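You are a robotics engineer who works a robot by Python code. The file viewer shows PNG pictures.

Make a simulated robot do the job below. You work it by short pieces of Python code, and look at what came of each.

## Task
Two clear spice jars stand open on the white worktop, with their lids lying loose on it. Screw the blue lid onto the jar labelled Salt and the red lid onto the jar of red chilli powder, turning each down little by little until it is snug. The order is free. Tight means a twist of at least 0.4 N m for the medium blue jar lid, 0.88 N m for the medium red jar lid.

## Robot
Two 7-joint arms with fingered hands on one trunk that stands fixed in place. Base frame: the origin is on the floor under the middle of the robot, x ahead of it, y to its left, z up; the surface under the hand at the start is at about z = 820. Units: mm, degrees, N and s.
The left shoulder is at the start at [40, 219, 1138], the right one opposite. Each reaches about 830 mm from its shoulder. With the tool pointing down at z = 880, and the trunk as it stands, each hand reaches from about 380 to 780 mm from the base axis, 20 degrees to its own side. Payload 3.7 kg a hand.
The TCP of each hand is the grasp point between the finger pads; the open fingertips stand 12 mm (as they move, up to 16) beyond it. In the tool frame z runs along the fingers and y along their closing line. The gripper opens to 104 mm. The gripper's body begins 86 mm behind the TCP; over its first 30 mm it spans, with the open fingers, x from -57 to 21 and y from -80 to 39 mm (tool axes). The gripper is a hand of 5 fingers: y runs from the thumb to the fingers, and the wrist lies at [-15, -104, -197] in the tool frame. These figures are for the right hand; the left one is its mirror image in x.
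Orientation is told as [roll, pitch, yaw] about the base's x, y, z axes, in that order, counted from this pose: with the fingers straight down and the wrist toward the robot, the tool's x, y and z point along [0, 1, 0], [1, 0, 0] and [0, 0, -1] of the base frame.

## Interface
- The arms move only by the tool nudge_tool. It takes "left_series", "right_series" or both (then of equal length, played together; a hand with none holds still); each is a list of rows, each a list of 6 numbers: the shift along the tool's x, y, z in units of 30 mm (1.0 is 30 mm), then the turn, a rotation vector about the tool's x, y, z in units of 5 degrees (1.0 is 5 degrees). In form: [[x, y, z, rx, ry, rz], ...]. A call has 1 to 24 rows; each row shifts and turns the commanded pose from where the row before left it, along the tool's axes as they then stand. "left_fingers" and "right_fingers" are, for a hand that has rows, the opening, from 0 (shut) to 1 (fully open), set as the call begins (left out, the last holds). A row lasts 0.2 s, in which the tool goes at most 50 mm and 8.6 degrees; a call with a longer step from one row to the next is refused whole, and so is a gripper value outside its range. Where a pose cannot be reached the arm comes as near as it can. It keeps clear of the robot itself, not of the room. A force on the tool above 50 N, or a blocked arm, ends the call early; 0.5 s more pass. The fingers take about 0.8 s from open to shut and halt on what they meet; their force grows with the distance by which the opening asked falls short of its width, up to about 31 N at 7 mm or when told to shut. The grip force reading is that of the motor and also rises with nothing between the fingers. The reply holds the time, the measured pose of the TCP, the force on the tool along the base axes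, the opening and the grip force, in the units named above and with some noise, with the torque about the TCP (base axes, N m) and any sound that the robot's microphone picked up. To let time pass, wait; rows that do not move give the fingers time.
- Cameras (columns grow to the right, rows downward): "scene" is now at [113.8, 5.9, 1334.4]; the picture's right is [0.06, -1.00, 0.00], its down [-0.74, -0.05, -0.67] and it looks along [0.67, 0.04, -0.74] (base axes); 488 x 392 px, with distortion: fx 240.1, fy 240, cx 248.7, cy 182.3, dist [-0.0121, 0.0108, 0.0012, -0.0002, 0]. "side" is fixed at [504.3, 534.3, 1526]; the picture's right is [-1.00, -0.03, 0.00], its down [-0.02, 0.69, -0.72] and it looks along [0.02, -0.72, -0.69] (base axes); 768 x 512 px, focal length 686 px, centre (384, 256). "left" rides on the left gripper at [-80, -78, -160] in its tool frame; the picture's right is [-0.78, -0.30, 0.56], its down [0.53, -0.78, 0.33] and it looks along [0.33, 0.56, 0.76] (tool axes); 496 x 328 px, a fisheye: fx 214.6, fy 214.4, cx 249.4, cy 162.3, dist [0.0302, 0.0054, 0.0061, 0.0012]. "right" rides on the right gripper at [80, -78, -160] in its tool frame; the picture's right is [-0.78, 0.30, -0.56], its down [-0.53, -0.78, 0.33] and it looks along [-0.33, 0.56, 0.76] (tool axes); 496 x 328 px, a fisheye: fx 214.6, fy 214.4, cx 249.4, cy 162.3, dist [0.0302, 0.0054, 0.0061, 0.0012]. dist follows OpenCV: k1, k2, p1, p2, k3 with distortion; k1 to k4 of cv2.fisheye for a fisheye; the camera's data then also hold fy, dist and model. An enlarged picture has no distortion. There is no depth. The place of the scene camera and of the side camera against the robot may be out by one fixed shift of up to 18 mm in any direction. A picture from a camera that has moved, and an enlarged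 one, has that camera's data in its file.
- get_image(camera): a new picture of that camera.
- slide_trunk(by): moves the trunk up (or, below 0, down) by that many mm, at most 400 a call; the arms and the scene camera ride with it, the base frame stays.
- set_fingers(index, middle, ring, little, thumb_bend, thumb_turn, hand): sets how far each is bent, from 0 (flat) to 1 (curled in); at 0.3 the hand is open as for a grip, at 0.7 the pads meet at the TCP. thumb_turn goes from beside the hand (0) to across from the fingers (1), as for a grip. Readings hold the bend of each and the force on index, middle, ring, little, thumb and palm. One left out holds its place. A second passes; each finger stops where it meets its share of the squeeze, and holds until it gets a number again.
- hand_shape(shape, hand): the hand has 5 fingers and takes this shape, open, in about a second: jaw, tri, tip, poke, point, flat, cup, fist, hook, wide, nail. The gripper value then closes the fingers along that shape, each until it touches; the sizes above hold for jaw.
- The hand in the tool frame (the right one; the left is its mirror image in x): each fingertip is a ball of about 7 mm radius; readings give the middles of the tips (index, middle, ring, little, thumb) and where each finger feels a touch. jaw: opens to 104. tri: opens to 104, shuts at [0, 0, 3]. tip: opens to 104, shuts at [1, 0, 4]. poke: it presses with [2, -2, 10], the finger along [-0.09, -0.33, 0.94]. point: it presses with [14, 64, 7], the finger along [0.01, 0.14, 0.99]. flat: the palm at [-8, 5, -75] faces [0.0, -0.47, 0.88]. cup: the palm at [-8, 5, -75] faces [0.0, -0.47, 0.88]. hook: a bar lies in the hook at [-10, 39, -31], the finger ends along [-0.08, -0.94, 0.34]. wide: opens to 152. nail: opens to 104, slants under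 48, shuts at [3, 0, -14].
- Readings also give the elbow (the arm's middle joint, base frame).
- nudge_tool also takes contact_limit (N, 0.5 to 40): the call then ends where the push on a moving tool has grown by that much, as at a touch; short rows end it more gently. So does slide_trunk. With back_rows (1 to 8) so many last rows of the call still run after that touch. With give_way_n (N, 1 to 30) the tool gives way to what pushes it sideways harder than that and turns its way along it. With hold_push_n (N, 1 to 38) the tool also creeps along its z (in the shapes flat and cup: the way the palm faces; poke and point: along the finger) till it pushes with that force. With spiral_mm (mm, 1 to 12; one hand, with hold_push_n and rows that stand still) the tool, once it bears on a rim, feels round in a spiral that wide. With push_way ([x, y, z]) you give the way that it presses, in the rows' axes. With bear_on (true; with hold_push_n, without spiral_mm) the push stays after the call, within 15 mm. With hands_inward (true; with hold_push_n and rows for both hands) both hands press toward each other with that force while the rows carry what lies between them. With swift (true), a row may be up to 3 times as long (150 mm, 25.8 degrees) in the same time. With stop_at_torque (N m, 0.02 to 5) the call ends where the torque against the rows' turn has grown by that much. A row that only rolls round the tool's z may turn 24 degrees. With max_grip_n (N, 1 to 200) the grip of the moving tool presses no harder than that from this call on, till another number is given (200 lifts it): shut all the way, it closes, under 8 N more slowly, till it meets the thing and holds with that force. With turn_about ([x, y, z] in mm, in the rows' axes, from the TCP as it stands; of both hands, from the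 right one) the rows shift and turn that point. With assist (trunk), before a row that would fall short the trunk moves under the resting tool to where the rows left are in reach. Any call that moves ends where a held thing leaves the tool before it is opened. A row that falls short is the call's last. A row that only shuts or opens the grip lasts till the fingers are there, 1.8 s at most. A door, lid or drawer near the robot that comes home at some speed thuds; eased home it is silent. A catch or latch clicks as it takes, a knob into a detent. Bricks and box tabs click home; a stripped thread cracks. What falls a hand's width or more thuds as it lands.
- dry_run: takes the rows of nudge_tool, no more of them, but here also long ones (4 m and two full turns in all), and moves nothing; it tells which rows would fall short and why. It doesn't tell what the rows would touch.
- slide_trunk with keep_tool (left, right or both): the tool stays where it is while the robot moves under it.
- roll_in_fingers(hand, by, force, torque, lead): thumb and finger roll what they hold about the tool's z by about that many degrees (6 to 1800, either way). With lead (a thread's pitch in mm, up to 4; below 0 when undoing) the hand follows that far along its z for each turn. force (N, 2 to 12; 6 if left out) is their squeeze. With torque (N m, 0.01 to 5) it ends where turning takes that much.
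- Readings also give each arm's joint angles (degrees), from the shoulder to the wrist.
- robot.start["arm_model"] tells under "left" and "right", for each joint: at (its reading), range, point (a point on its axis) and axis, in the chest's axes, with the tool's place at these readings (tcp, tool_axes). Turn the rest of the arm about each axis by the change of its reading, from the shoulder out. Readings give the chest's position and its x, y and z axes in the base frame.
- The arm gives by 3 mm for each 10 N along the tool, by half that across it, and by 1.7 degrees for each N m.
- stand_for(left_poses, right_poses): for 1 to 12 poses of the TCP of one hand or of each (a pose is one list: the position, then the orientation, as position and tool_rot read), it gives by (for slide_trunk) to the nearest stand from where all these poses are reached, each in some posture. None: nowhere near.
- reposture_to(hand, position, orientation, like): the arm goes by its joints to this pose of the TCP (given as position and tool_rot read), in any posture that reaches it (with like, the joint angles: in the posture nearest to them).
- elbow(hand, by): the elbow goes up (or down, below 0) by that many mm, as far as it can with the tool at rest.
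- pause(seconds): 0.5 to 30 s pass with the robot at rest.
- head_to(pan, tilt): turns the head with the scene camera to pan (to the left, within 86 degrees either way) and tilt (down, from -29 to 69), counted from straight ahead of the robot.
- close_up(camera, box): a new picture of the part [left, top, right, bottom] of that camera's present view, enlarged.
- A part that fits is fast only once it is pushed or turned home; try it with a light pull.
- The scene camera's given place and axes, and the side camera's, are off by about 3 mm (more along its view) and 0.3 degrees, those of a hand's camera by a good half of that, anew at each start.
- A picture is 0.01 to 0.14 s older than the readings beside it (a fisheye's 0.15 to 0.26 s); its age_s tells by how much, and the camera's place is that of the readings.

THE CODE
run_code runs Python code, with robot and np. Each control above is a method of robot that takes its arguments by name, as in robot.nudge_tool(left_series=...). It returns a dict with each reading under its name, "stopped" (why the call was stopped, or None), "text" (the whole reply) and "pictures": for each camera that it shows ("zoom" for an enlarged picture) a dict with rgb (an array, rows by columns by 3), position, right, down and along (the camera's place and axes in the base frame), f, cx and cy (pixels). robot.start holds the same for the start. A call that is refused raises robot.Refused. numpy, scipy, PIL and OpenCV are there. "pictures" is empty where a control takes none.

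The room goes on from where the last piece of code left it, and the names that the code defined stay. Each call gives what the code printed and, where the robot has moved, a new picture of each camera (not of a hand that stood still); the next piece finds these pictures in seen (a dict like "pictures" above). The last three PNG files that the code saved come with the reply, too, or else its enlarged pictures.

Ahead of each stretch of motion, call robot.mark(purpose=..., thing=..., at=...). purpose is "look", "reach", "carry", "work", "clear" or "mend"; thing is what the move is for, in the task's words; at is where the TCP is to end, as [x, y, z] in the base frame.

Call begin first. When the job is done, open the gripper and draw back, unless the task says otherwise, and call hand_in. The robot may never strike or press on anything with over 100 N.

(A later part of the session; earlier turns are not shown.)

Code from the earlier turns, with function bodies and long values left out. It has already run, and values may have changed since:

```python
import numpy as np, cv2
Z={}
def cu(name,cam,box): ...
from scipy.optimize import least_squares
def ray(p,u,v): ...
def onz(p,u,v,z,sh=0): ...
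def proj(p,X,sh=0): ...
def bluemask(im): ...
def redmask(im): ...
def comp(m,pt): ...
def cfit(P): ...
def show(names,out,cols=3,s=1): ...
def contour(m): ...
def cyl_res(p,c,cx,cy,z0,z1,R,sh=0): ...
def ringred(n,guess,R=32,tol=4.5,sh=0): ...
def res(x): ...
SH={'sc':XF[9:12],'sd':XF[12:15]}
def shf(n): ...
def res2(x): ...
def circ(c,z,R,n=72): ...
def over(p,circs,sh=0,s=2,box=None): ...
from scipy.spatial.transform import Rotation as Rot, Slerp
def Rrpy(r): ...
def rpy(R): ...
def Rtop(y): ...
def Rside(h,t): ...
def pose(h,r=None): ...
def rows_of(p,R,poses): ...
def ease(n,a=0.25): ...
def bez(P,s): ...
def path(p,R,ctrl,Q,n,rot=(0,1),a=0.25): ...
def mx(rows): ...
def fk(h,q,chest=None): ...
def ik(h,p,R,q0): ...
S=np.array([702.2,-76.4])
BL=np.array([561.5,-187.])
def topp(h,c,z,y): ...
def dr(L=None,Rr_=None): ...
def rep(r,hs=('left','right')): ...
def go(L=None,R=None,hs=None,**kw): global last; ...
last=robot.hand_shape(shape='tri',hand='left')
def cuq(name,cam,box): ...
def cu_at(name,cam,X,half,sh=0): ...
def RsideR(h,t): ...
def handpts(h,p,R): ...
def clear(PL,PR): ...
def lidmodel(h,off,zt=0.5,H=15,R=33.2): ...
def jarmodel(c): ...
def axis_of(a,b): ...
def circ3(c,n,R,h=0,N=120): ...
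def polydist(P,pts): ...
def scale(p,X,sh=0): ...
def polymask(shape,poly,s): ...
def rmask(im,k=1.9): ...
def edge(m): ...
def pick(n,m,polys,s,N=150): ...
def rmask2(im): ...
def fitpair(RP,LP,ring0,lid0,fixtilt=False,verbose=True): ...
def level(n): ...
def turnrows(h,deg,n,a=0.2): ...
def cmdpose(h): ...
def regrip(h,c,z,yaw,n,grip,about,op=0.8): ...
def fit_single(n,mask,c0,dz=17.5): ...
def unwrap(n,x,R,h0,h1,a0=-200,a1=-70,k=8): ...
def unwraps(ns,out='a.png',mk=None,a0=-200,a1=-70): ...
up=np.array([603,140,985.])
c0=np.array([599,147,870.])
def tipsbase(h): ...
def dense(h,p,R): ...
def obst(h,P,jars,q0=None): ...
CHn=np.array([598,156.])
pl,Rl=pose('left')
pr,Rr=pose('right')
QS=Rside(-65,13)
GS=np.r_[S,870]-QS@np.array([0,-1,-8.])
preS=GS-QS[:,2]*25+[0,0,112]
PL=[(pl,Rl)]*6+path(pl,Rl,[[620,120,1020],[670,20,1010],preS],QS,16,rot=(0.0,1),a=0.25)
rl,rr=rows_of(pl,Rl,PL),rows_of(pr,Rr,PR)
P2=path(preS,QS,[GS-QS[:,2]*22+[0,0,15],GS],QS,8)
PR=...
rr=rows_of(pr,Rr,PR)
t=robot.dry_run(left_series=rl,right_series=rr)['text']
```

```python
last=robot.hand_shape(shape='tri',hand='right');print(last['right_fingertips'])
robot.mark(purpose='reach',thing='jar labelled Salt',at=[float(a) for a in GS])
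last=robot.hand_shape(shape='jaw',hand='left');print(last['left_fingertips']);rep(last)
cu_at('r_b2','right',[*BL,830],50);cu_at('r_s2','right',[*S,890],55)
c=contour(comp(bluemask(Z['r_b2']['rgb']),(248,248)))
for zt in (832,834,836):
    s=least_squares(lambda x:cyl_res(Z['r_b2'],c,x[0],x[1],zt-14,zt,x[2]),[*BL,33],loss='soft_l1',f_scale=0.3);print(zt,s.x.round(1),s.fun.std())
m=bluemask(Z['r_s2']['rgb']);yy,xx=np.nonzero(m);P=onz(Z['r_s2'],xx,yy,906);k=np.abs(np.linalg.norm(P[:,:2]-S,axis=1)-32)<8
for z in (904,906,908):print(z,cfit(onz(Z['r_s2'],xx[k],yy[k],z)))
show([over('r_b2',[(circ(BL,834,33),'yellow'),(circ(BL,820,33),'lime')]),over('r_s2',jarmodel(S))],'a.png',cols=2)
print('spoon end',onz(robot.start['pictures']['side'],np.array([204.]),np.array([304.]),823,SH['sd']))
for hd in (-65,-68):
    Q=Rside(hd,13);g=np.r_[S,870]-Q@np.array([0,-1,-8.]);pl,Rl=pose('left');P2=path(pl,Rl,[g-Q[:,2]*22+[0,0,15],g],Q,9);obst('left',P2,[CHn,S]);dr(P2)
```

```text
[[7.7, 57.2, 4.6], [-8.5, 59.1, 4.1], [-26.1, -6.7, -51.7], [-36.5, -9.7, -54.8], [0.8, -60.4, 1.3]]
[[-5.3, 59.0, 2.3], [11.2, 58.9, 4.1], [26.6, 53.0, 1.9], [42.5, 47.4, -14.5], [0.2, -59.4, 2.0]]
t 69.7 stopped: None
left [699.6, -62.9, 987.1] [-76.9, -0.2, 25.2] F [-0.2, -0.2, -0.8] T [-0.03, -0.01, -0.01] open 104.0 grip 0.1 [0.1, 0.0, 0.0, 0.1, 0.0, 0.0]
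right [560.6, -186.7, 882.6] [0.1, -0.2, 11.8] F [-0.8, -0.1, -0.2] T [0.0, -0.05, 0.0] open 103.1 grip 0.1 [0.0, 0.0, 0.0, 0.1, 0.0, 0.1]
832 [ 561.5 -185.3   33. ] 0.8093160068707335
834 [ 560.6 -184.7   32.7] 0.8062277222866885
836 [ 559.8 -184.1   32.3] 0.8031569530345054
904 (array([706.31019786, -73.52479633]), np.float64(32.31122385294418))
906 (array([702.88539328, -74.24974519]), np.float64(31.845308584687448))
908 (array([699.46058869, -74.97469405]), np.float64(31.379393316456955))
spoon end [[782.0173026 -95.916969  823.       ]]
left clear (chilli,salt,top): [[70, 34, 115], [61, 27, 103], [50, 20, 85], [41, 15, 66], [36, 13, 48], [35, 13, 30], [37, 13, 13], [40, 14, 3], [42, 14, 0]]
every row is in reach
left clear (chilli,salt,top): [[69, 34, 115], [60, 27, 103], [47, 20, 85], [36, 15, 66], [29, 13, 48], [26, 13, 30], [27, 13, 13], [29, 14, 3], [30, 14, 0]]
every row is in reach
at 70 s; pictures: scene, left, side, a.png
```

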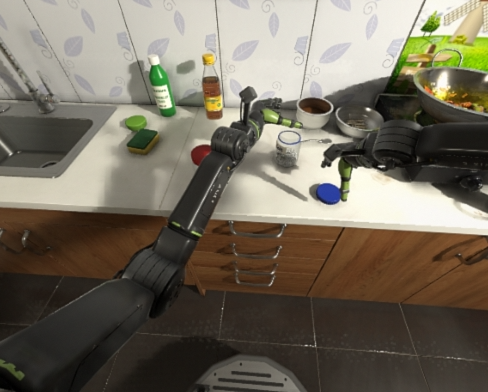

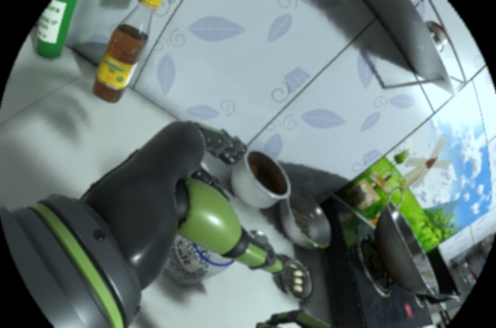

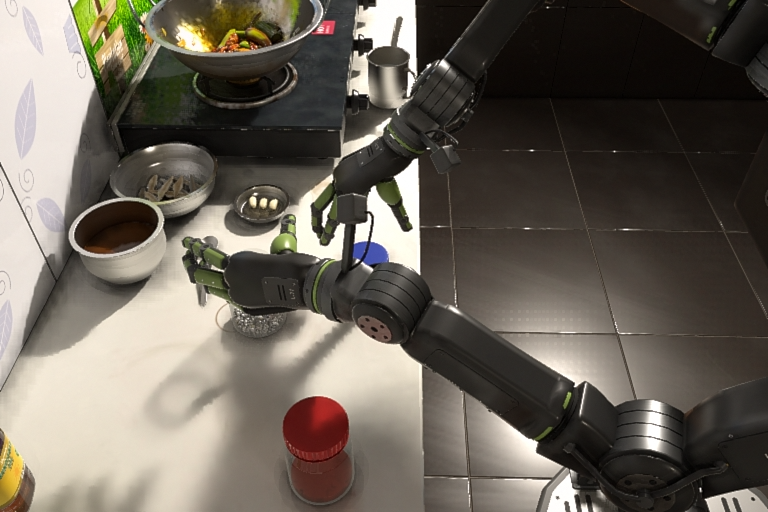

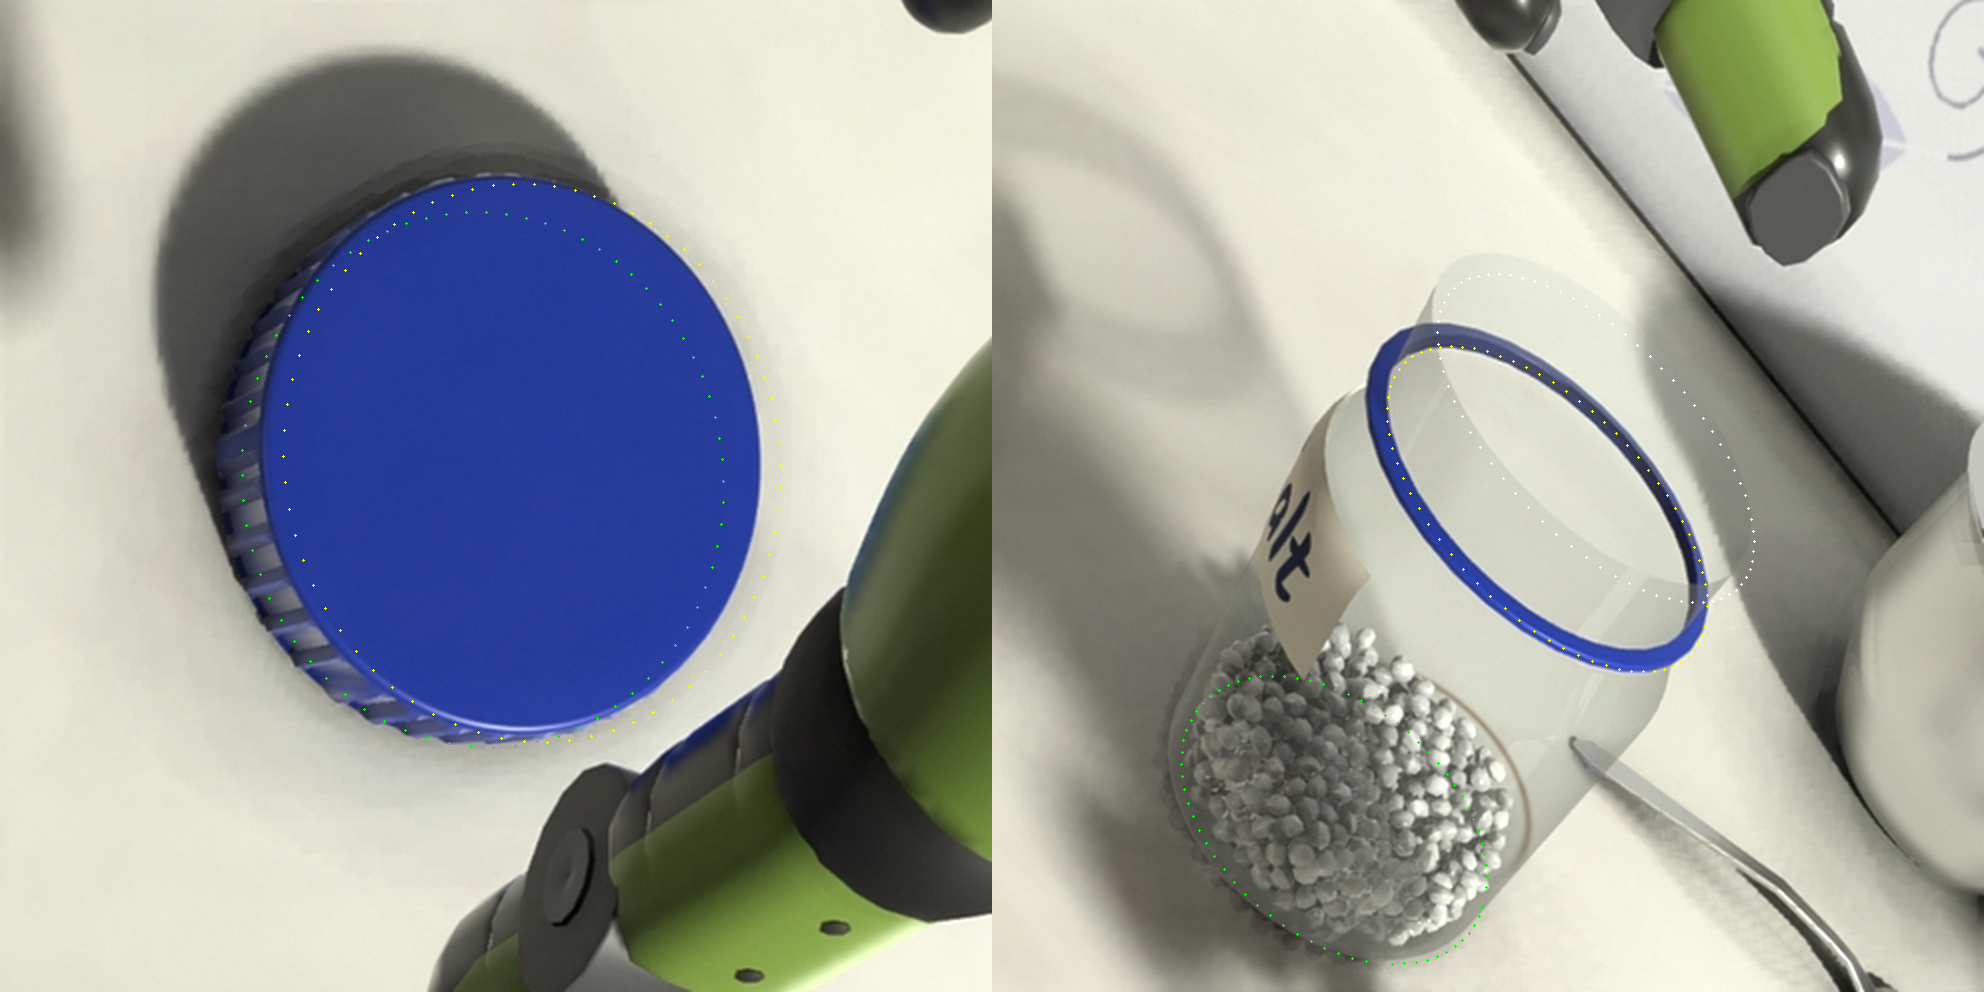

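```python
BL=np.array([560.8,-185.0]);S=np.array([702.3,-75.8])
QS=Rside(-65.5,13);GS=np.r_[S,872]-QS@np.array([0,0,-8.]);pl,Rl=pose('left');pr,Rr=pose('right')
PL=path(pl,Rl,[GS-QS[:,2]*22+[0,0,15],GS],QS,10,a=0.35)
gb=np.r_[BL,833.0]-Rtop(12)@np.array([0,-1,0.]);PR=path(pr,Rr,[gb],Rtop(12),10,a=0.4)
rl,rr=rows_of(pl,Rl,PL),rows_of(pr,Rr,PR)
t=robot.dry_run(left_series=rl,right_series=rr)['text'];print(t.split('\n')[0])
if t.startswith('every'):
    robot.mark(purpose='reach',thing='blue lid',at=[float(a) for a in gb])
    go(L=rl,R=rr,right_fingers=0.85)
    print(last['left_joint angles'],last['left_elbow'],GS,gb)
```

```text
every row is in reach
t 72.3 stopped: None
left [704.7, -81.3, 868.9] [-77.0, -0.2, 24.3] F [0.0, -0.1, -0.2] T [-0.02, 0.0, -0.01] open 104.0 grip 0.0 [0.0, 0.0, 0.0, 0.0, 0.0, 0.0]
right [562.2, -185.0, 833.1] [0.1, -0.2, 11.8] F [0.4, -0.2, 0.3] T [-0.01, 0.03, 0.0] open 83.8 grip 0.0 [2.3, 1.2, 0.0, 0.1, 4.0, 0.1]
  >> left joints allow a turn about the tool's z of: [40.0, -90.0] | right joints allow a turn about the tool's z of: [150.0, -10.0]
[42.4, -3.7, -33.8, 51.8, -162.9, 10.3, -95.4] [265.0, 187.2, 917.6] [705.53251745 -82.89311218 870.20039157] [ 561.7781476  -184.79208831  833.        ]
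at 72 s; pictures: scene, right, left, side
```

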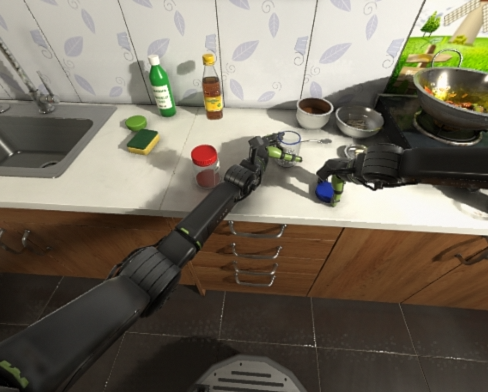

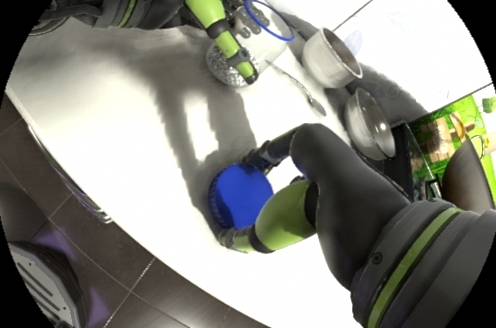

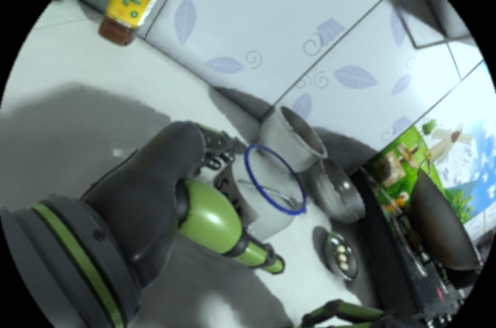

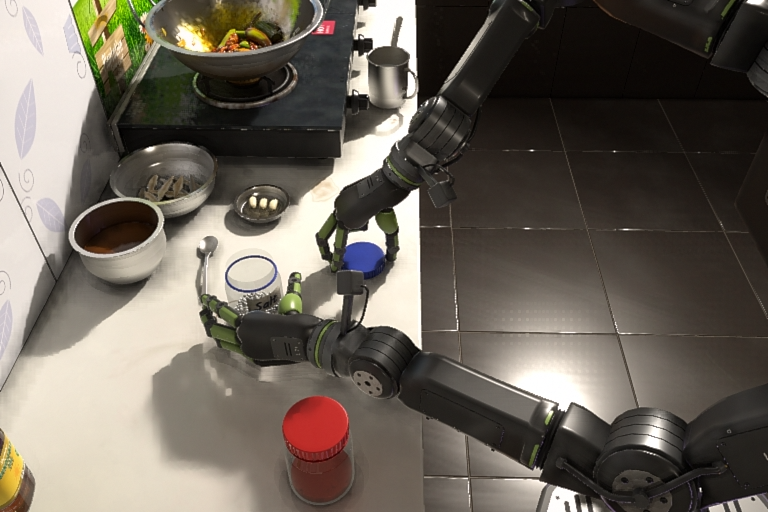

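```python
print(last['right_fingertips'],last.get('right_touch'),last['right_bend'])
cu_at('r_b3','right',[*BL,830],62);cu_at('sd_b3','side',[*BL,835],64,SH['sd'])
cs=[(circ(BL,834,33),'yellow'),(circ(BL,820,33),'lime')]
over('r_b3',cs).save('a.png');over('sd_b3',cs).save('b.png')
```

```text
[[8.3, 44.4, 6.5], [-9.5, 41.9, 4.2], [-24.1, -7.3, -57.5], [-35.7, -8.5, -63.7], [0.5, -34.7, 5.3]] [[7.4, 36.0, -0.3], [-7.2, 35.7, 3.5], None, None, [-0.3, -30.8, 6.4]] [0.38, 0.43, 0.97, 0.98, 0.39, 0.99]
at 72 s; pictures: a.png, b.png
```

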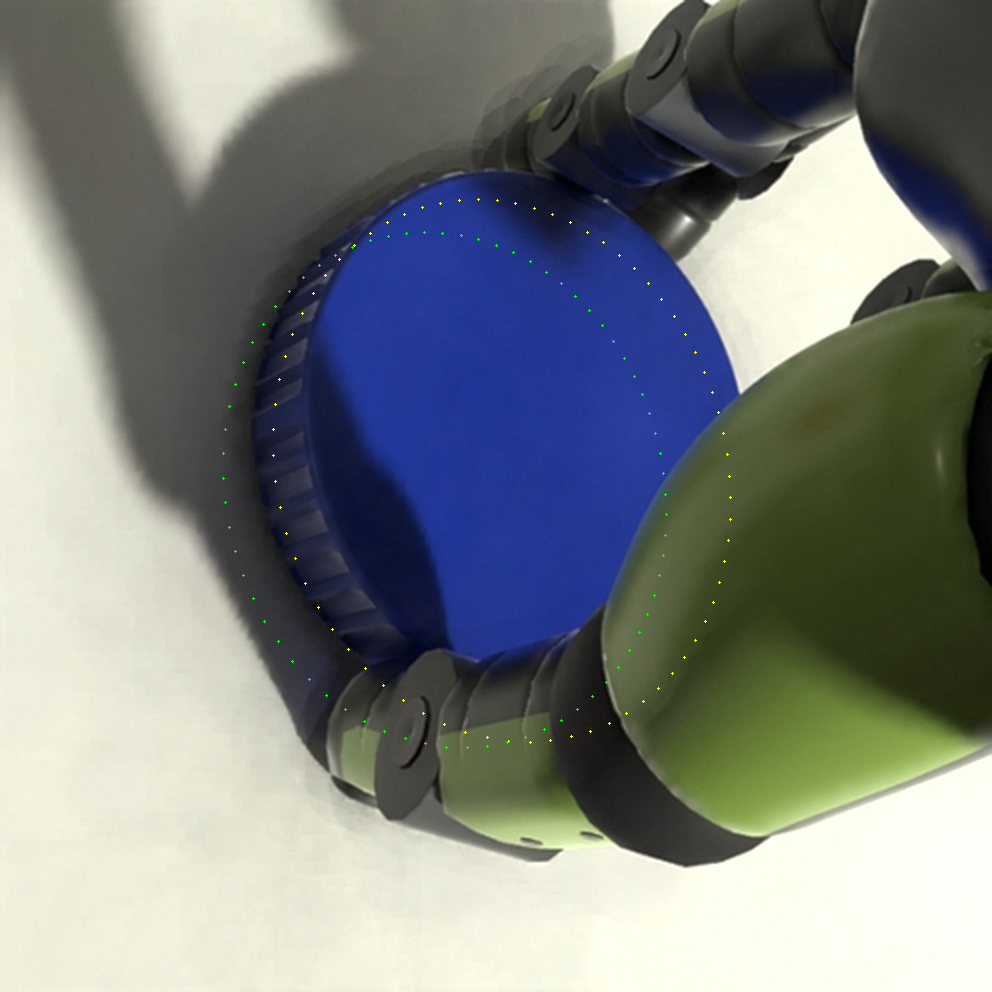

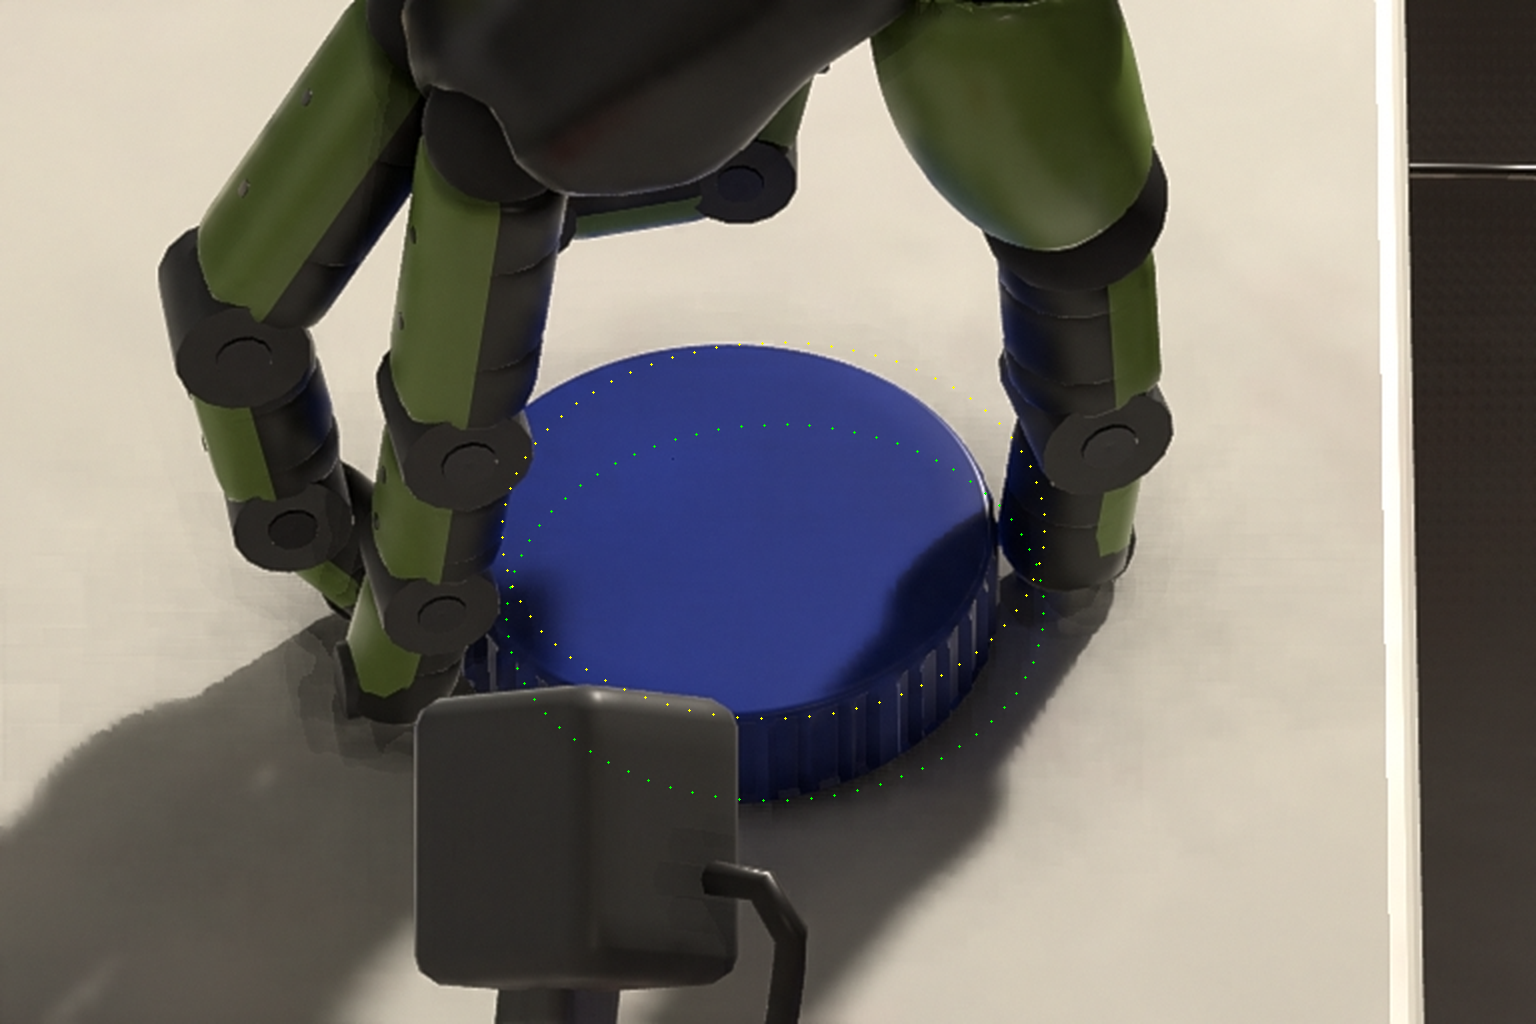

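```python
BL=np.array([565.7,-184.5]);pr,Rr=pose('right')
gb=np.r_[BL,834.6]-Rtop(12)@np.array([0,-1,0.])
robot.mark(purpose='mend',thing='blue lid',at=[float(a) for a in gb])
rr=rows_of(pr,Rr,[(pr+[0,0,1.5],Rr),(pr+[0,0,1.5],Rr),((pr+gb)/2+[0,0,.75],Rr),(gb,Rtop(12)),(gb,Rtop(12))])
go(L=[[0]*6]*5,R=rr,left_fingers=0.0,right_fingers=0.92,max_grip_n=200)
print(last['right_fingertips'],last.get('right_touch'));print(last['left_fingertips'],last.get('left_touch'))
cu_at('r_b4','right',[*BL,830],62)
over('r_b4',[(circ(BL,834,33),'yellow'),(circ(BL,820,33),'lime')]).save('a.png')
```

```text
t 74.0 stopped: None
left [704.0, -82.1, 870.0] [-77.1, -0.1, 24.4] F [0.4, 0.0, -0.3] T [-0.03, -0.02, -0.02] open 78.6 grip 0.1 [0.1, 0.0, 0.4, 0.0, 0.0, 0.0]
right [566.2, -185.2, 834.1] [-0.4, 0.0, 12.3] F [-0.3, 0.0, 0.3] T [0.02, -0.01, 0.03] open 95.8 grip 0.1 [0.0, 0.0, 0.1, 0.1, 0.0, 0.1]
  >> left joints allow a turn about the tool's z of: [40.0, -90.0] | right joints allow a turn about the tool's z of: [140.0, -10.0]
[[8.5, 50.0, 5.4], [-8.3, 55.3, 4.0], [-25.1, -7.2, -55.1], [-36.2, -7.7, -61.8], [-0.1, -56.2, 3.2]] None
[[-5.3, 37.5, 4.1], [11.1, 39.3, 4.0], [26.6, 37.1, -0.5], [43.6, 38.2, -11.9], [1.0, -54.9, 3.4]] [None, None, [27.0, 30.2, -0.4], None, None]
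at 75 s; pictures: scene, right, left, side, a.png
```

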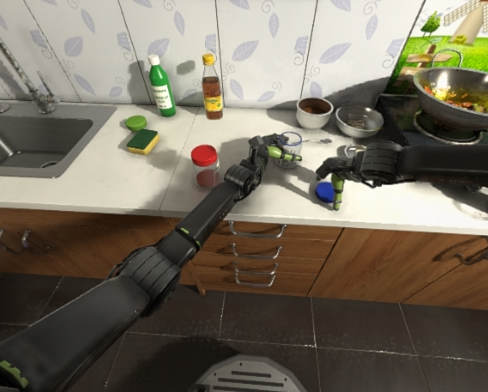

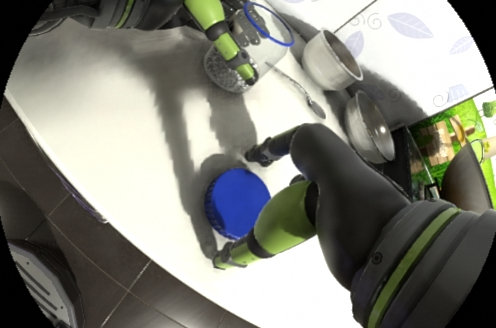

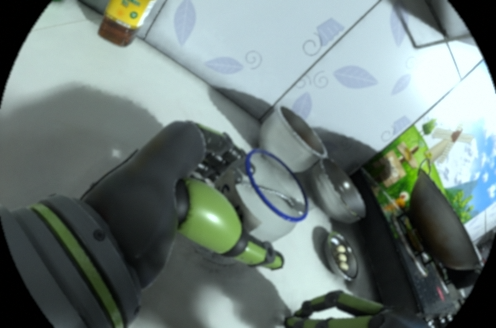

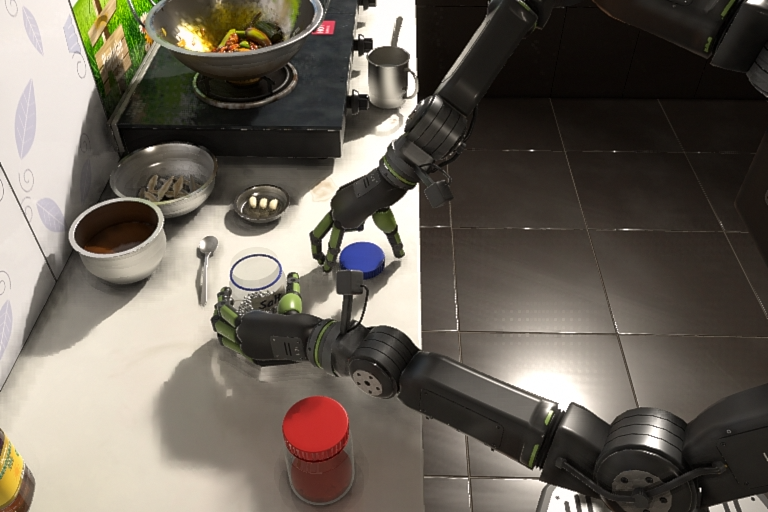

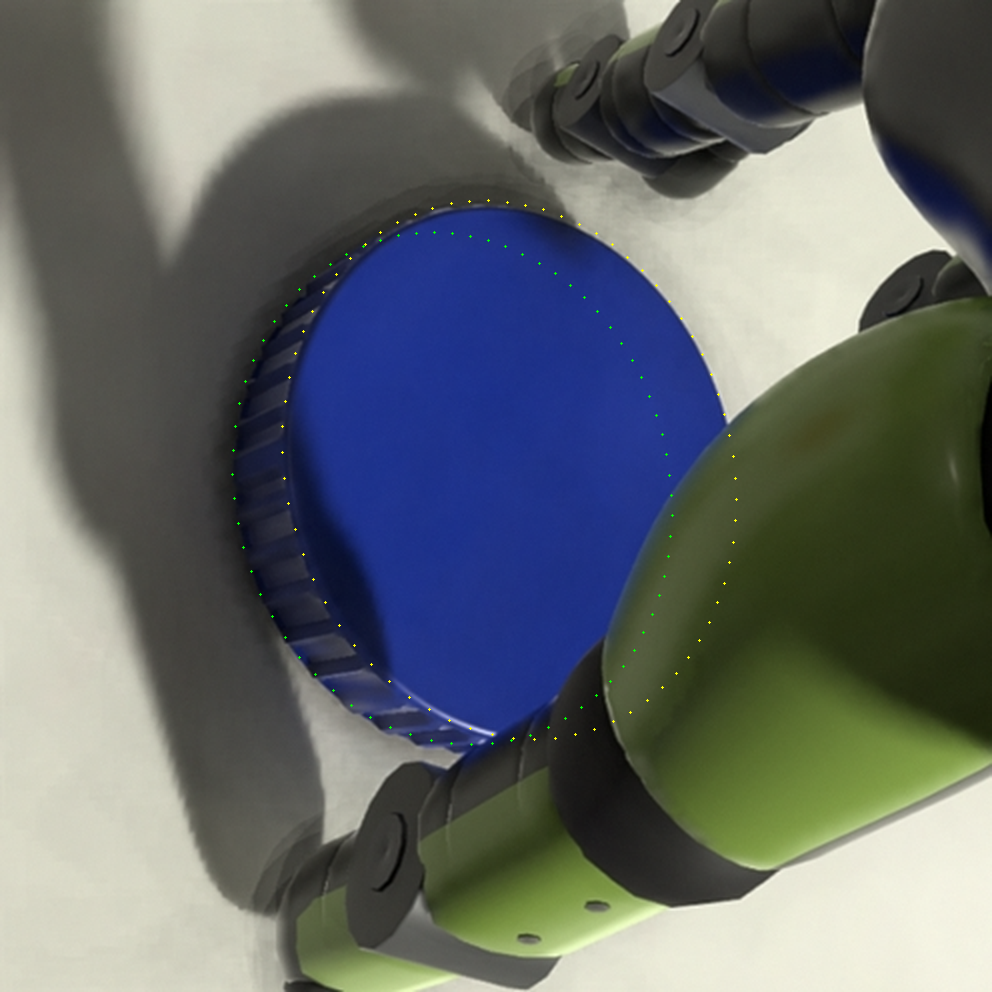

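```python
def tipsnow():
    t=robot.dry_run(left_series=[[0]*6],right_series=[[0]*6])['text'].split('\n');print(t[0])
    for l in t[1:]:
        if 'fingertips' in l:
            h=l.split()[0];p,R=pose(h);X=np.array(eval(l.split('): ')[1]));print(h,((X-p)@R).round().tolist())
tipsnow()
cu_at('sd_b4','side',[*BL,835],64,SH['sd']);cu_at('l_s4','left',[*S,885],90);cu_at('r_s4','right',[*S,870],55);cu_at('sc_s4','scene',[*S,880],41,SH['sc'])
over('sd_b4',[]).save('a.png');show([over('l_s4',jarmodel(S)),over('r_s4',jarmodel(S))],'b.png',cols=2);over('sc_s4',jarmodel(S)).save('c.png')
```

```text
every row is in reach
left [[-5.0, 31.0, 5.0], [12.0, 32.0, 5.0], [28.0, 37.0, 1.0], [44.0, 38.0, -11.0], [1.0, -57.0, 4.0]]
right [[9.0, 51.0, 5.0], [-9.0, 56.0, 3.0], [-25.0, -5.0, -56.0], [-36.0, -7.0, -63.0], [0.0, -55.0, 2.0]]
at 75 s; pictures: scene, side, a.png, b.png, c.png
```

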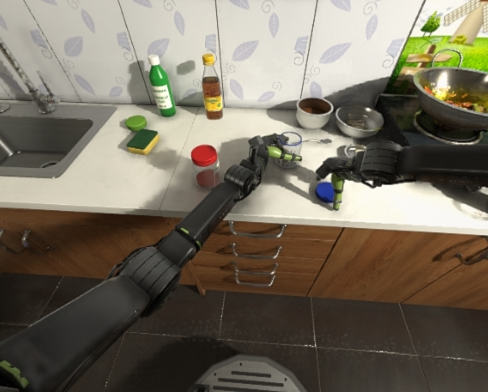

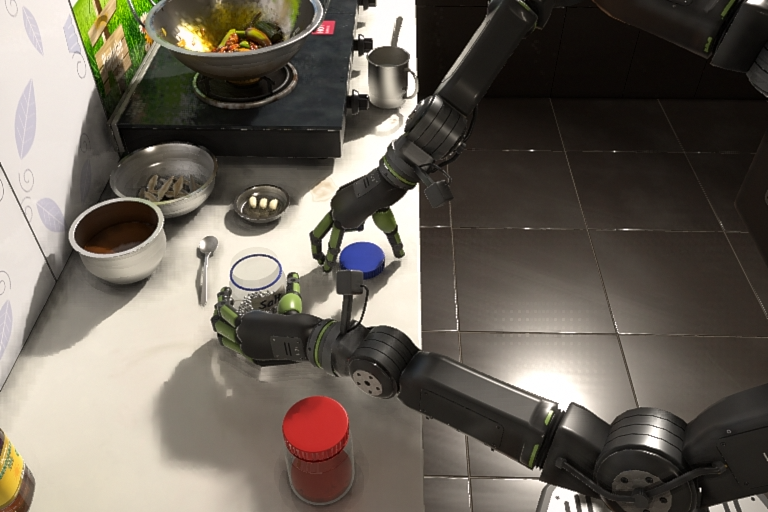

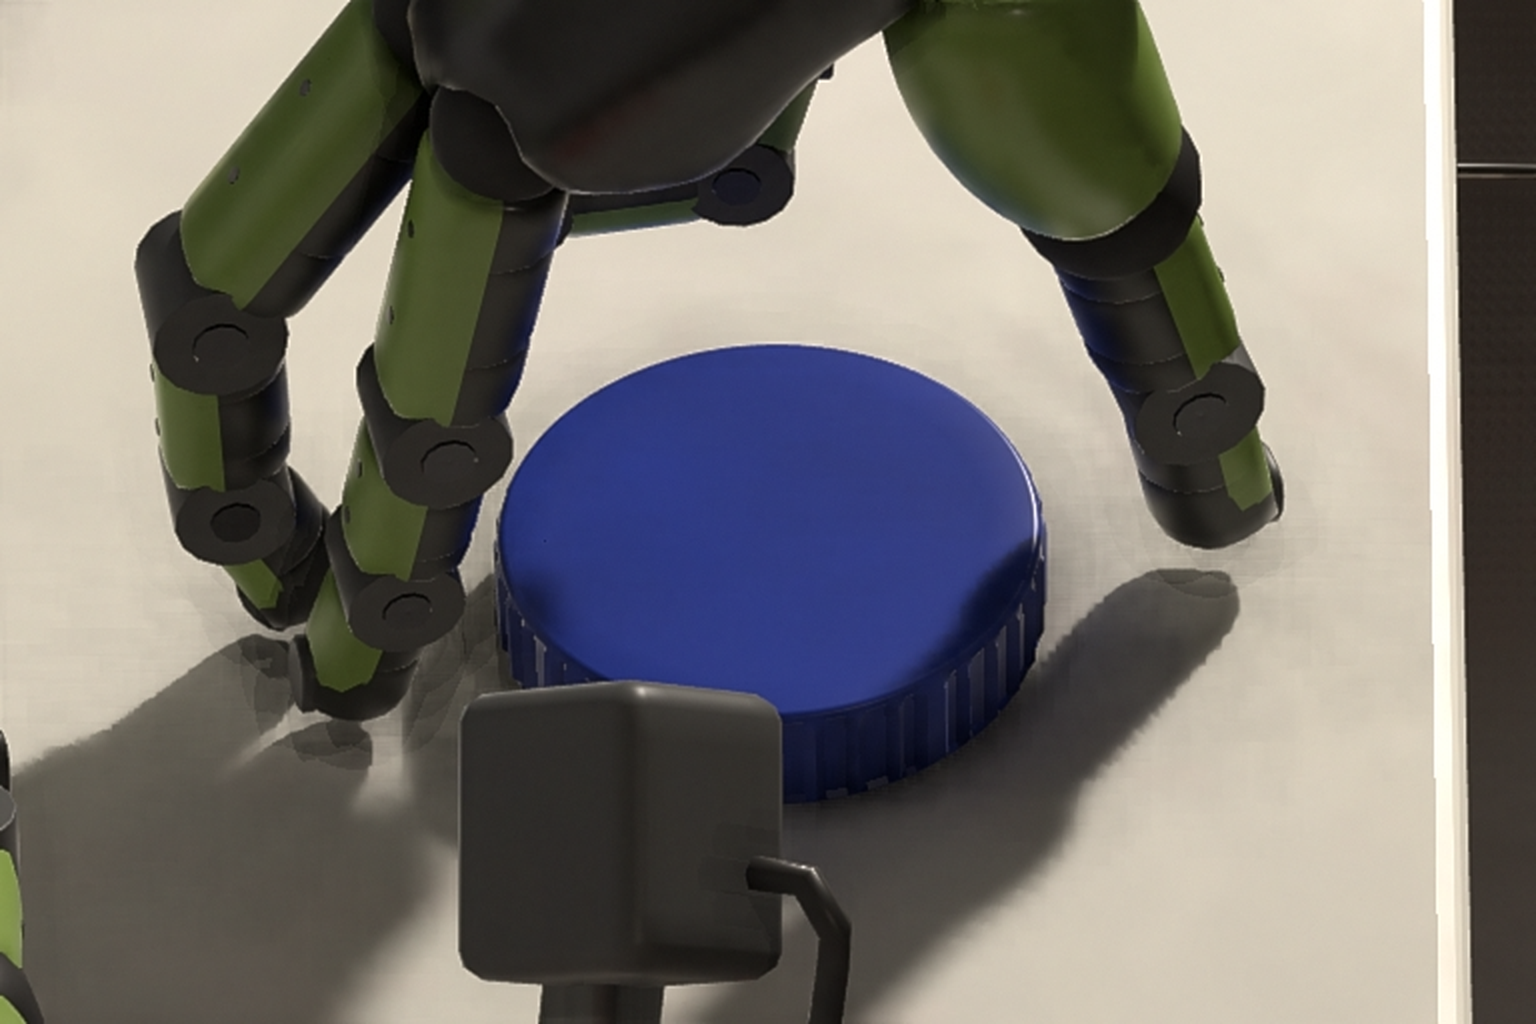

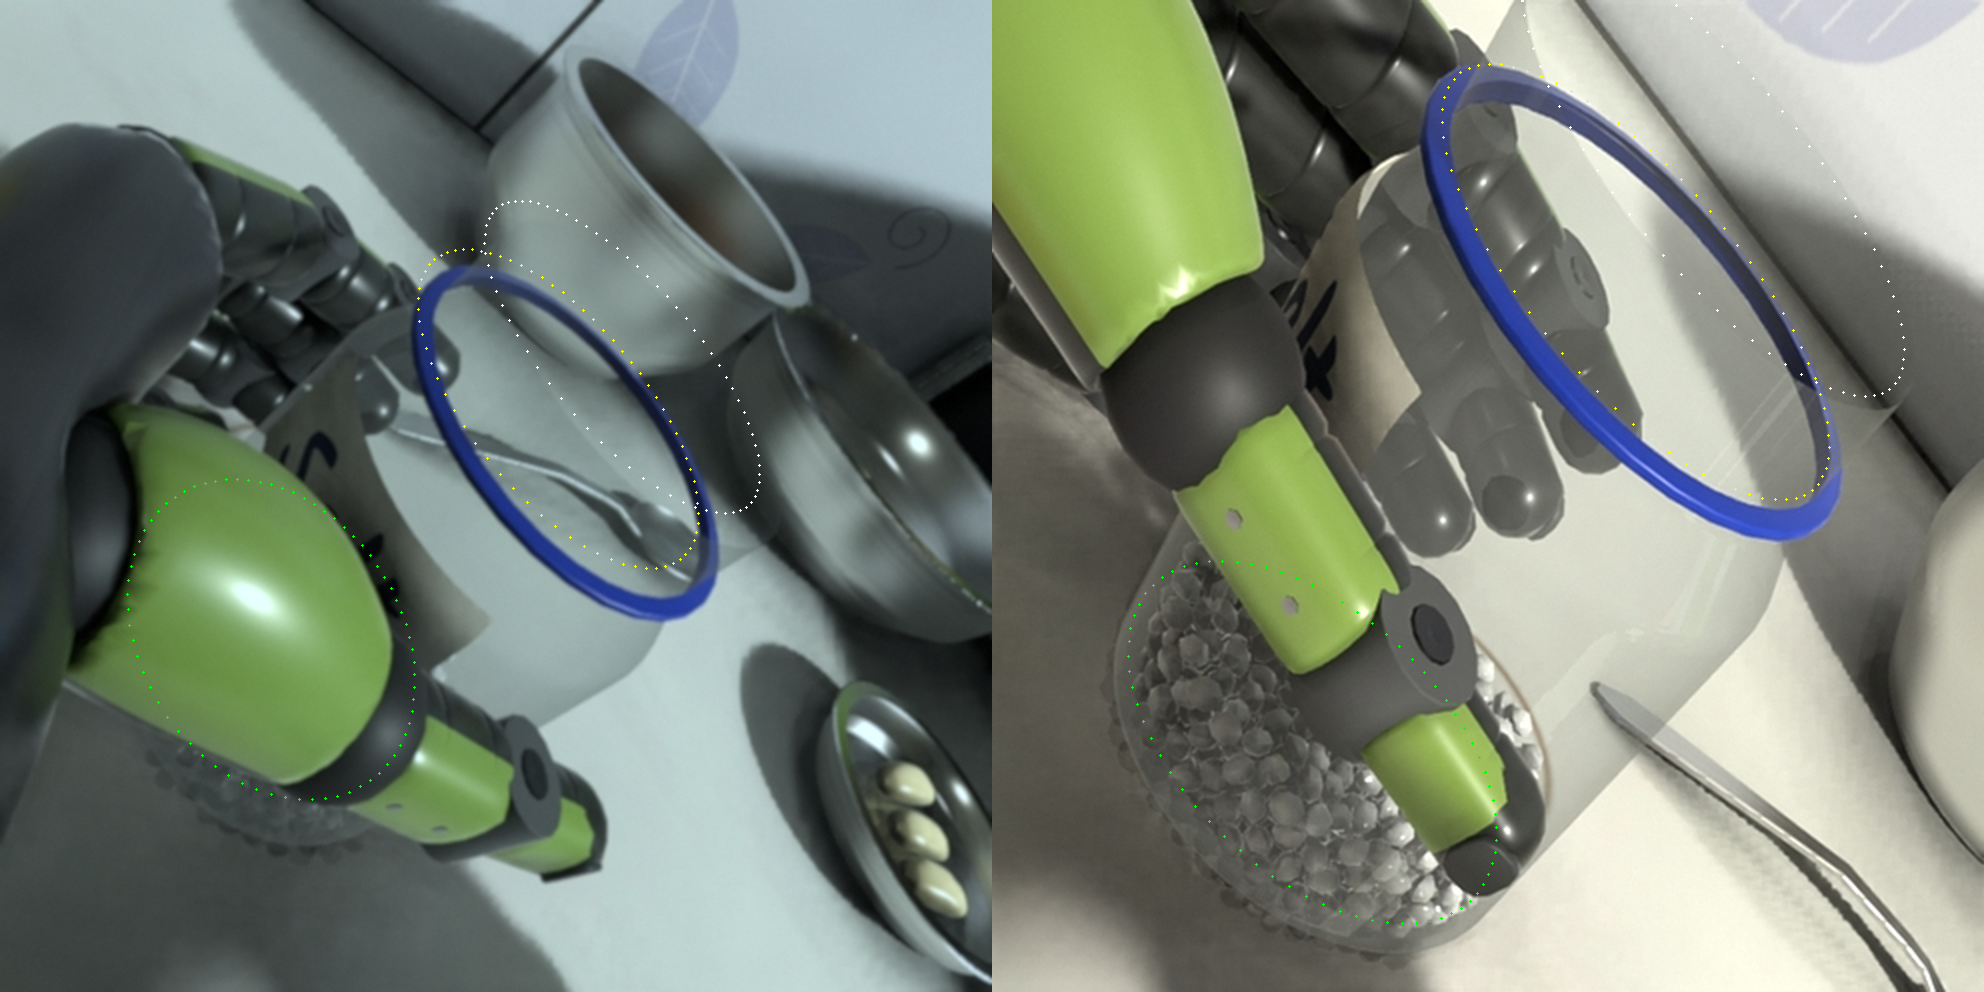

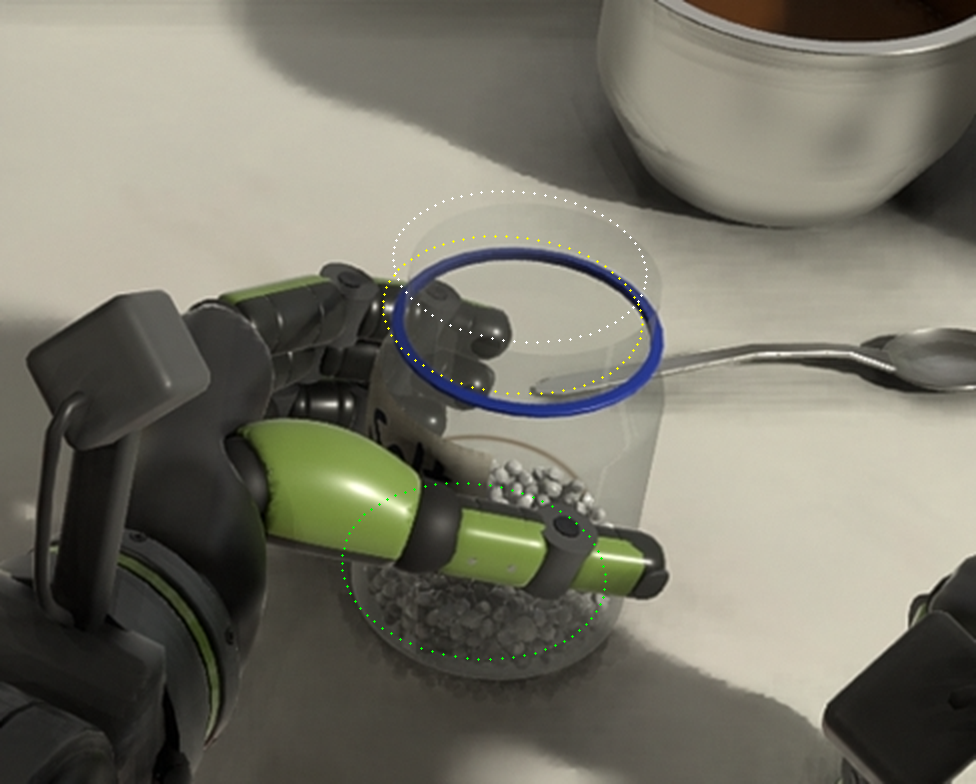

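```python
robot.mark(purpose='mend',thing='blue lid',at=[float(a) for a in gb])
last=robot.hand_shape(shape='tri',hand='right');rep(last)
for h in('left','right'):print(last[h+'_fingertips'],last.get(h+'_touch'),last[h+'_bend'])
cu_at('sd_b5','side',[*BL,835],64,SH['sd']);cu_at('sc_s5','scene',[*S,880],41,SH['sc']);
```

```text
t 75.5 stopped: None
left [704.1, -82.1, 870.5] [-77.1, -0.2, 24.4] F [1.1, 1.3, 1.1] T [0.05, -0.06, 0.0] open 67.9 grip 31.2 [17.1, 10.6, 3.7, 0.1, 30.7, 0.1]
right [566.2, -185.2, 834.1] [-0.4, 0.0, 12.3] F [-0.6, 0.4, -0.1] T [-0.01, 0.01, 0.02] open 102.8 grip 0.1 [0.0, 0.0, 0.1, 0.0, 0.1, 0.0]
[[-5.8, 32.3, 4.3], [10.8, 32.8, 3.0], [28.5, 33.0, -0.4], [41.9, 31.9, -13.1], [-0.6, -44.8, 3.7]] [[-5.2, 28.6, 2.0], [11.3, 28.5, 2.9], [28.9, 27.9, 0.0], None, [-1.2, -41.3, -1.1]] [0.51, 0.5, 0.5, 0.53, 0.37, 0.99]
[[8.7, 56.3, 4.2], [-8.9, 58.8, 3.9], [-25.1, -7.2, -55.1], [-36.2, -7.7, -61.8], [0.5, -59.5, 1.7]] None [0.31, 0.3, 0.95, 0.96, 0.33, 0.97]
at 76 s; pictures: scene, right, side, 186_zoom.png, 188_zoom.png
```

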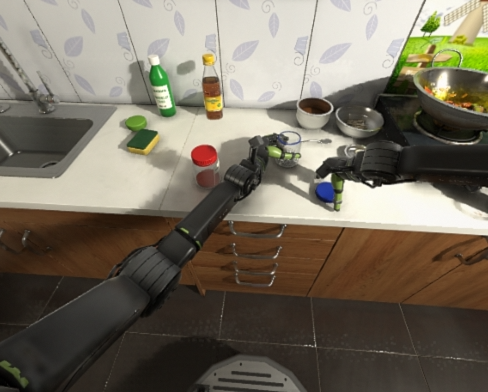

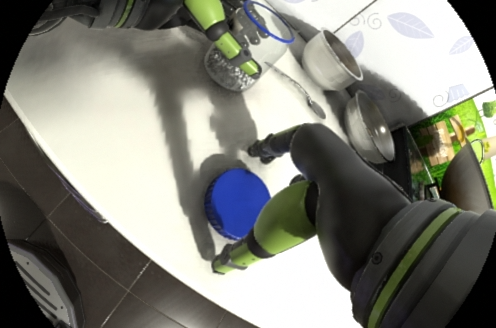

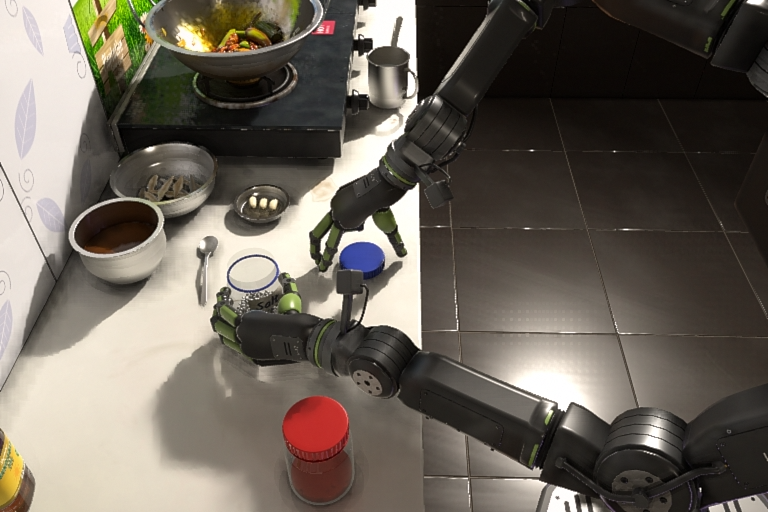

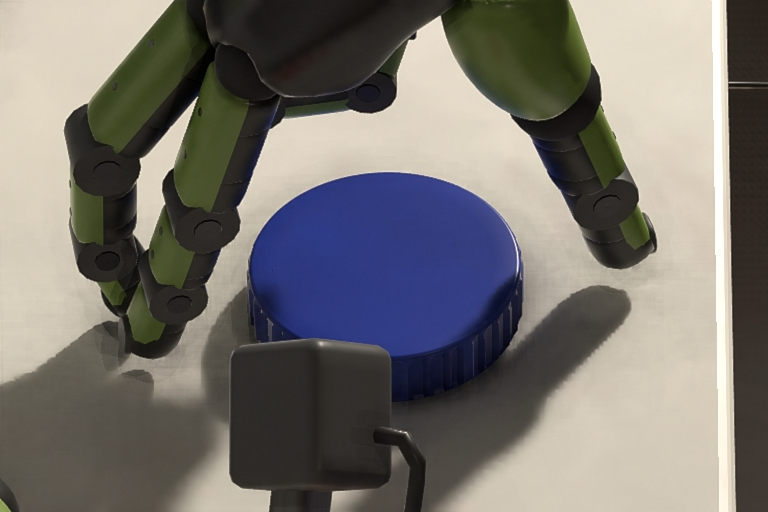

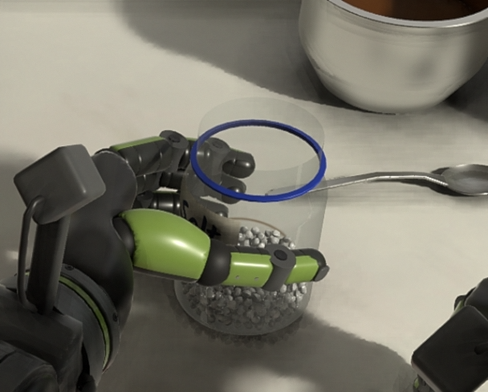

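```python
robot.mark(purpose='reach',thing='blue lid',at=[float(a) for a in gb])
go(R=[[0]*6]*3,right_fingers=0.0,max_grip_n=14)
print(last['right_fingertips'],last.get('right_touch'),last['right_bend'])
cu_at('r_b6','right',[*BL,830],62);cu_at('sd_b6','side',[*BL,835],64,SH['sd'])
cs=[(circ(BL,834,33),'yellow'),(circ(BL,820,33),'lime')]
over('r_b6',cs).save('a.png');over('sd_b6',cs).save('b.png')
```

```text
t 78.2 stopped: None
right [566.1, -185.3, 834.2] [-0.4, 0.0, 12.3] F [0.8, 0.3, -0.1] T [-0.02, 0.01, -0.03] open 67.3 grip 14.2 [0.0, 10.2, 0.0, 0.1, 10.0, 0.0]
  >> right joints allow a turn about the tool's z of: [140.0, -10.0]
[[8.2, 43.2, 6.4], [-9.3, 39.0, 4.1], [-24.8, -6.5, -62.1], [-36.5, -7.7, -69.0], [1.0, -35.9, 3.4]] [None, [-7.5, 35.6, 3.5], None, None, [-0.7, -28.9, 3.5]] [0.41, 0.45, 1.0, 1.0, 0.48, 0.99]
at 78 s; pictures: scene, right, side, a.png, b.png
```

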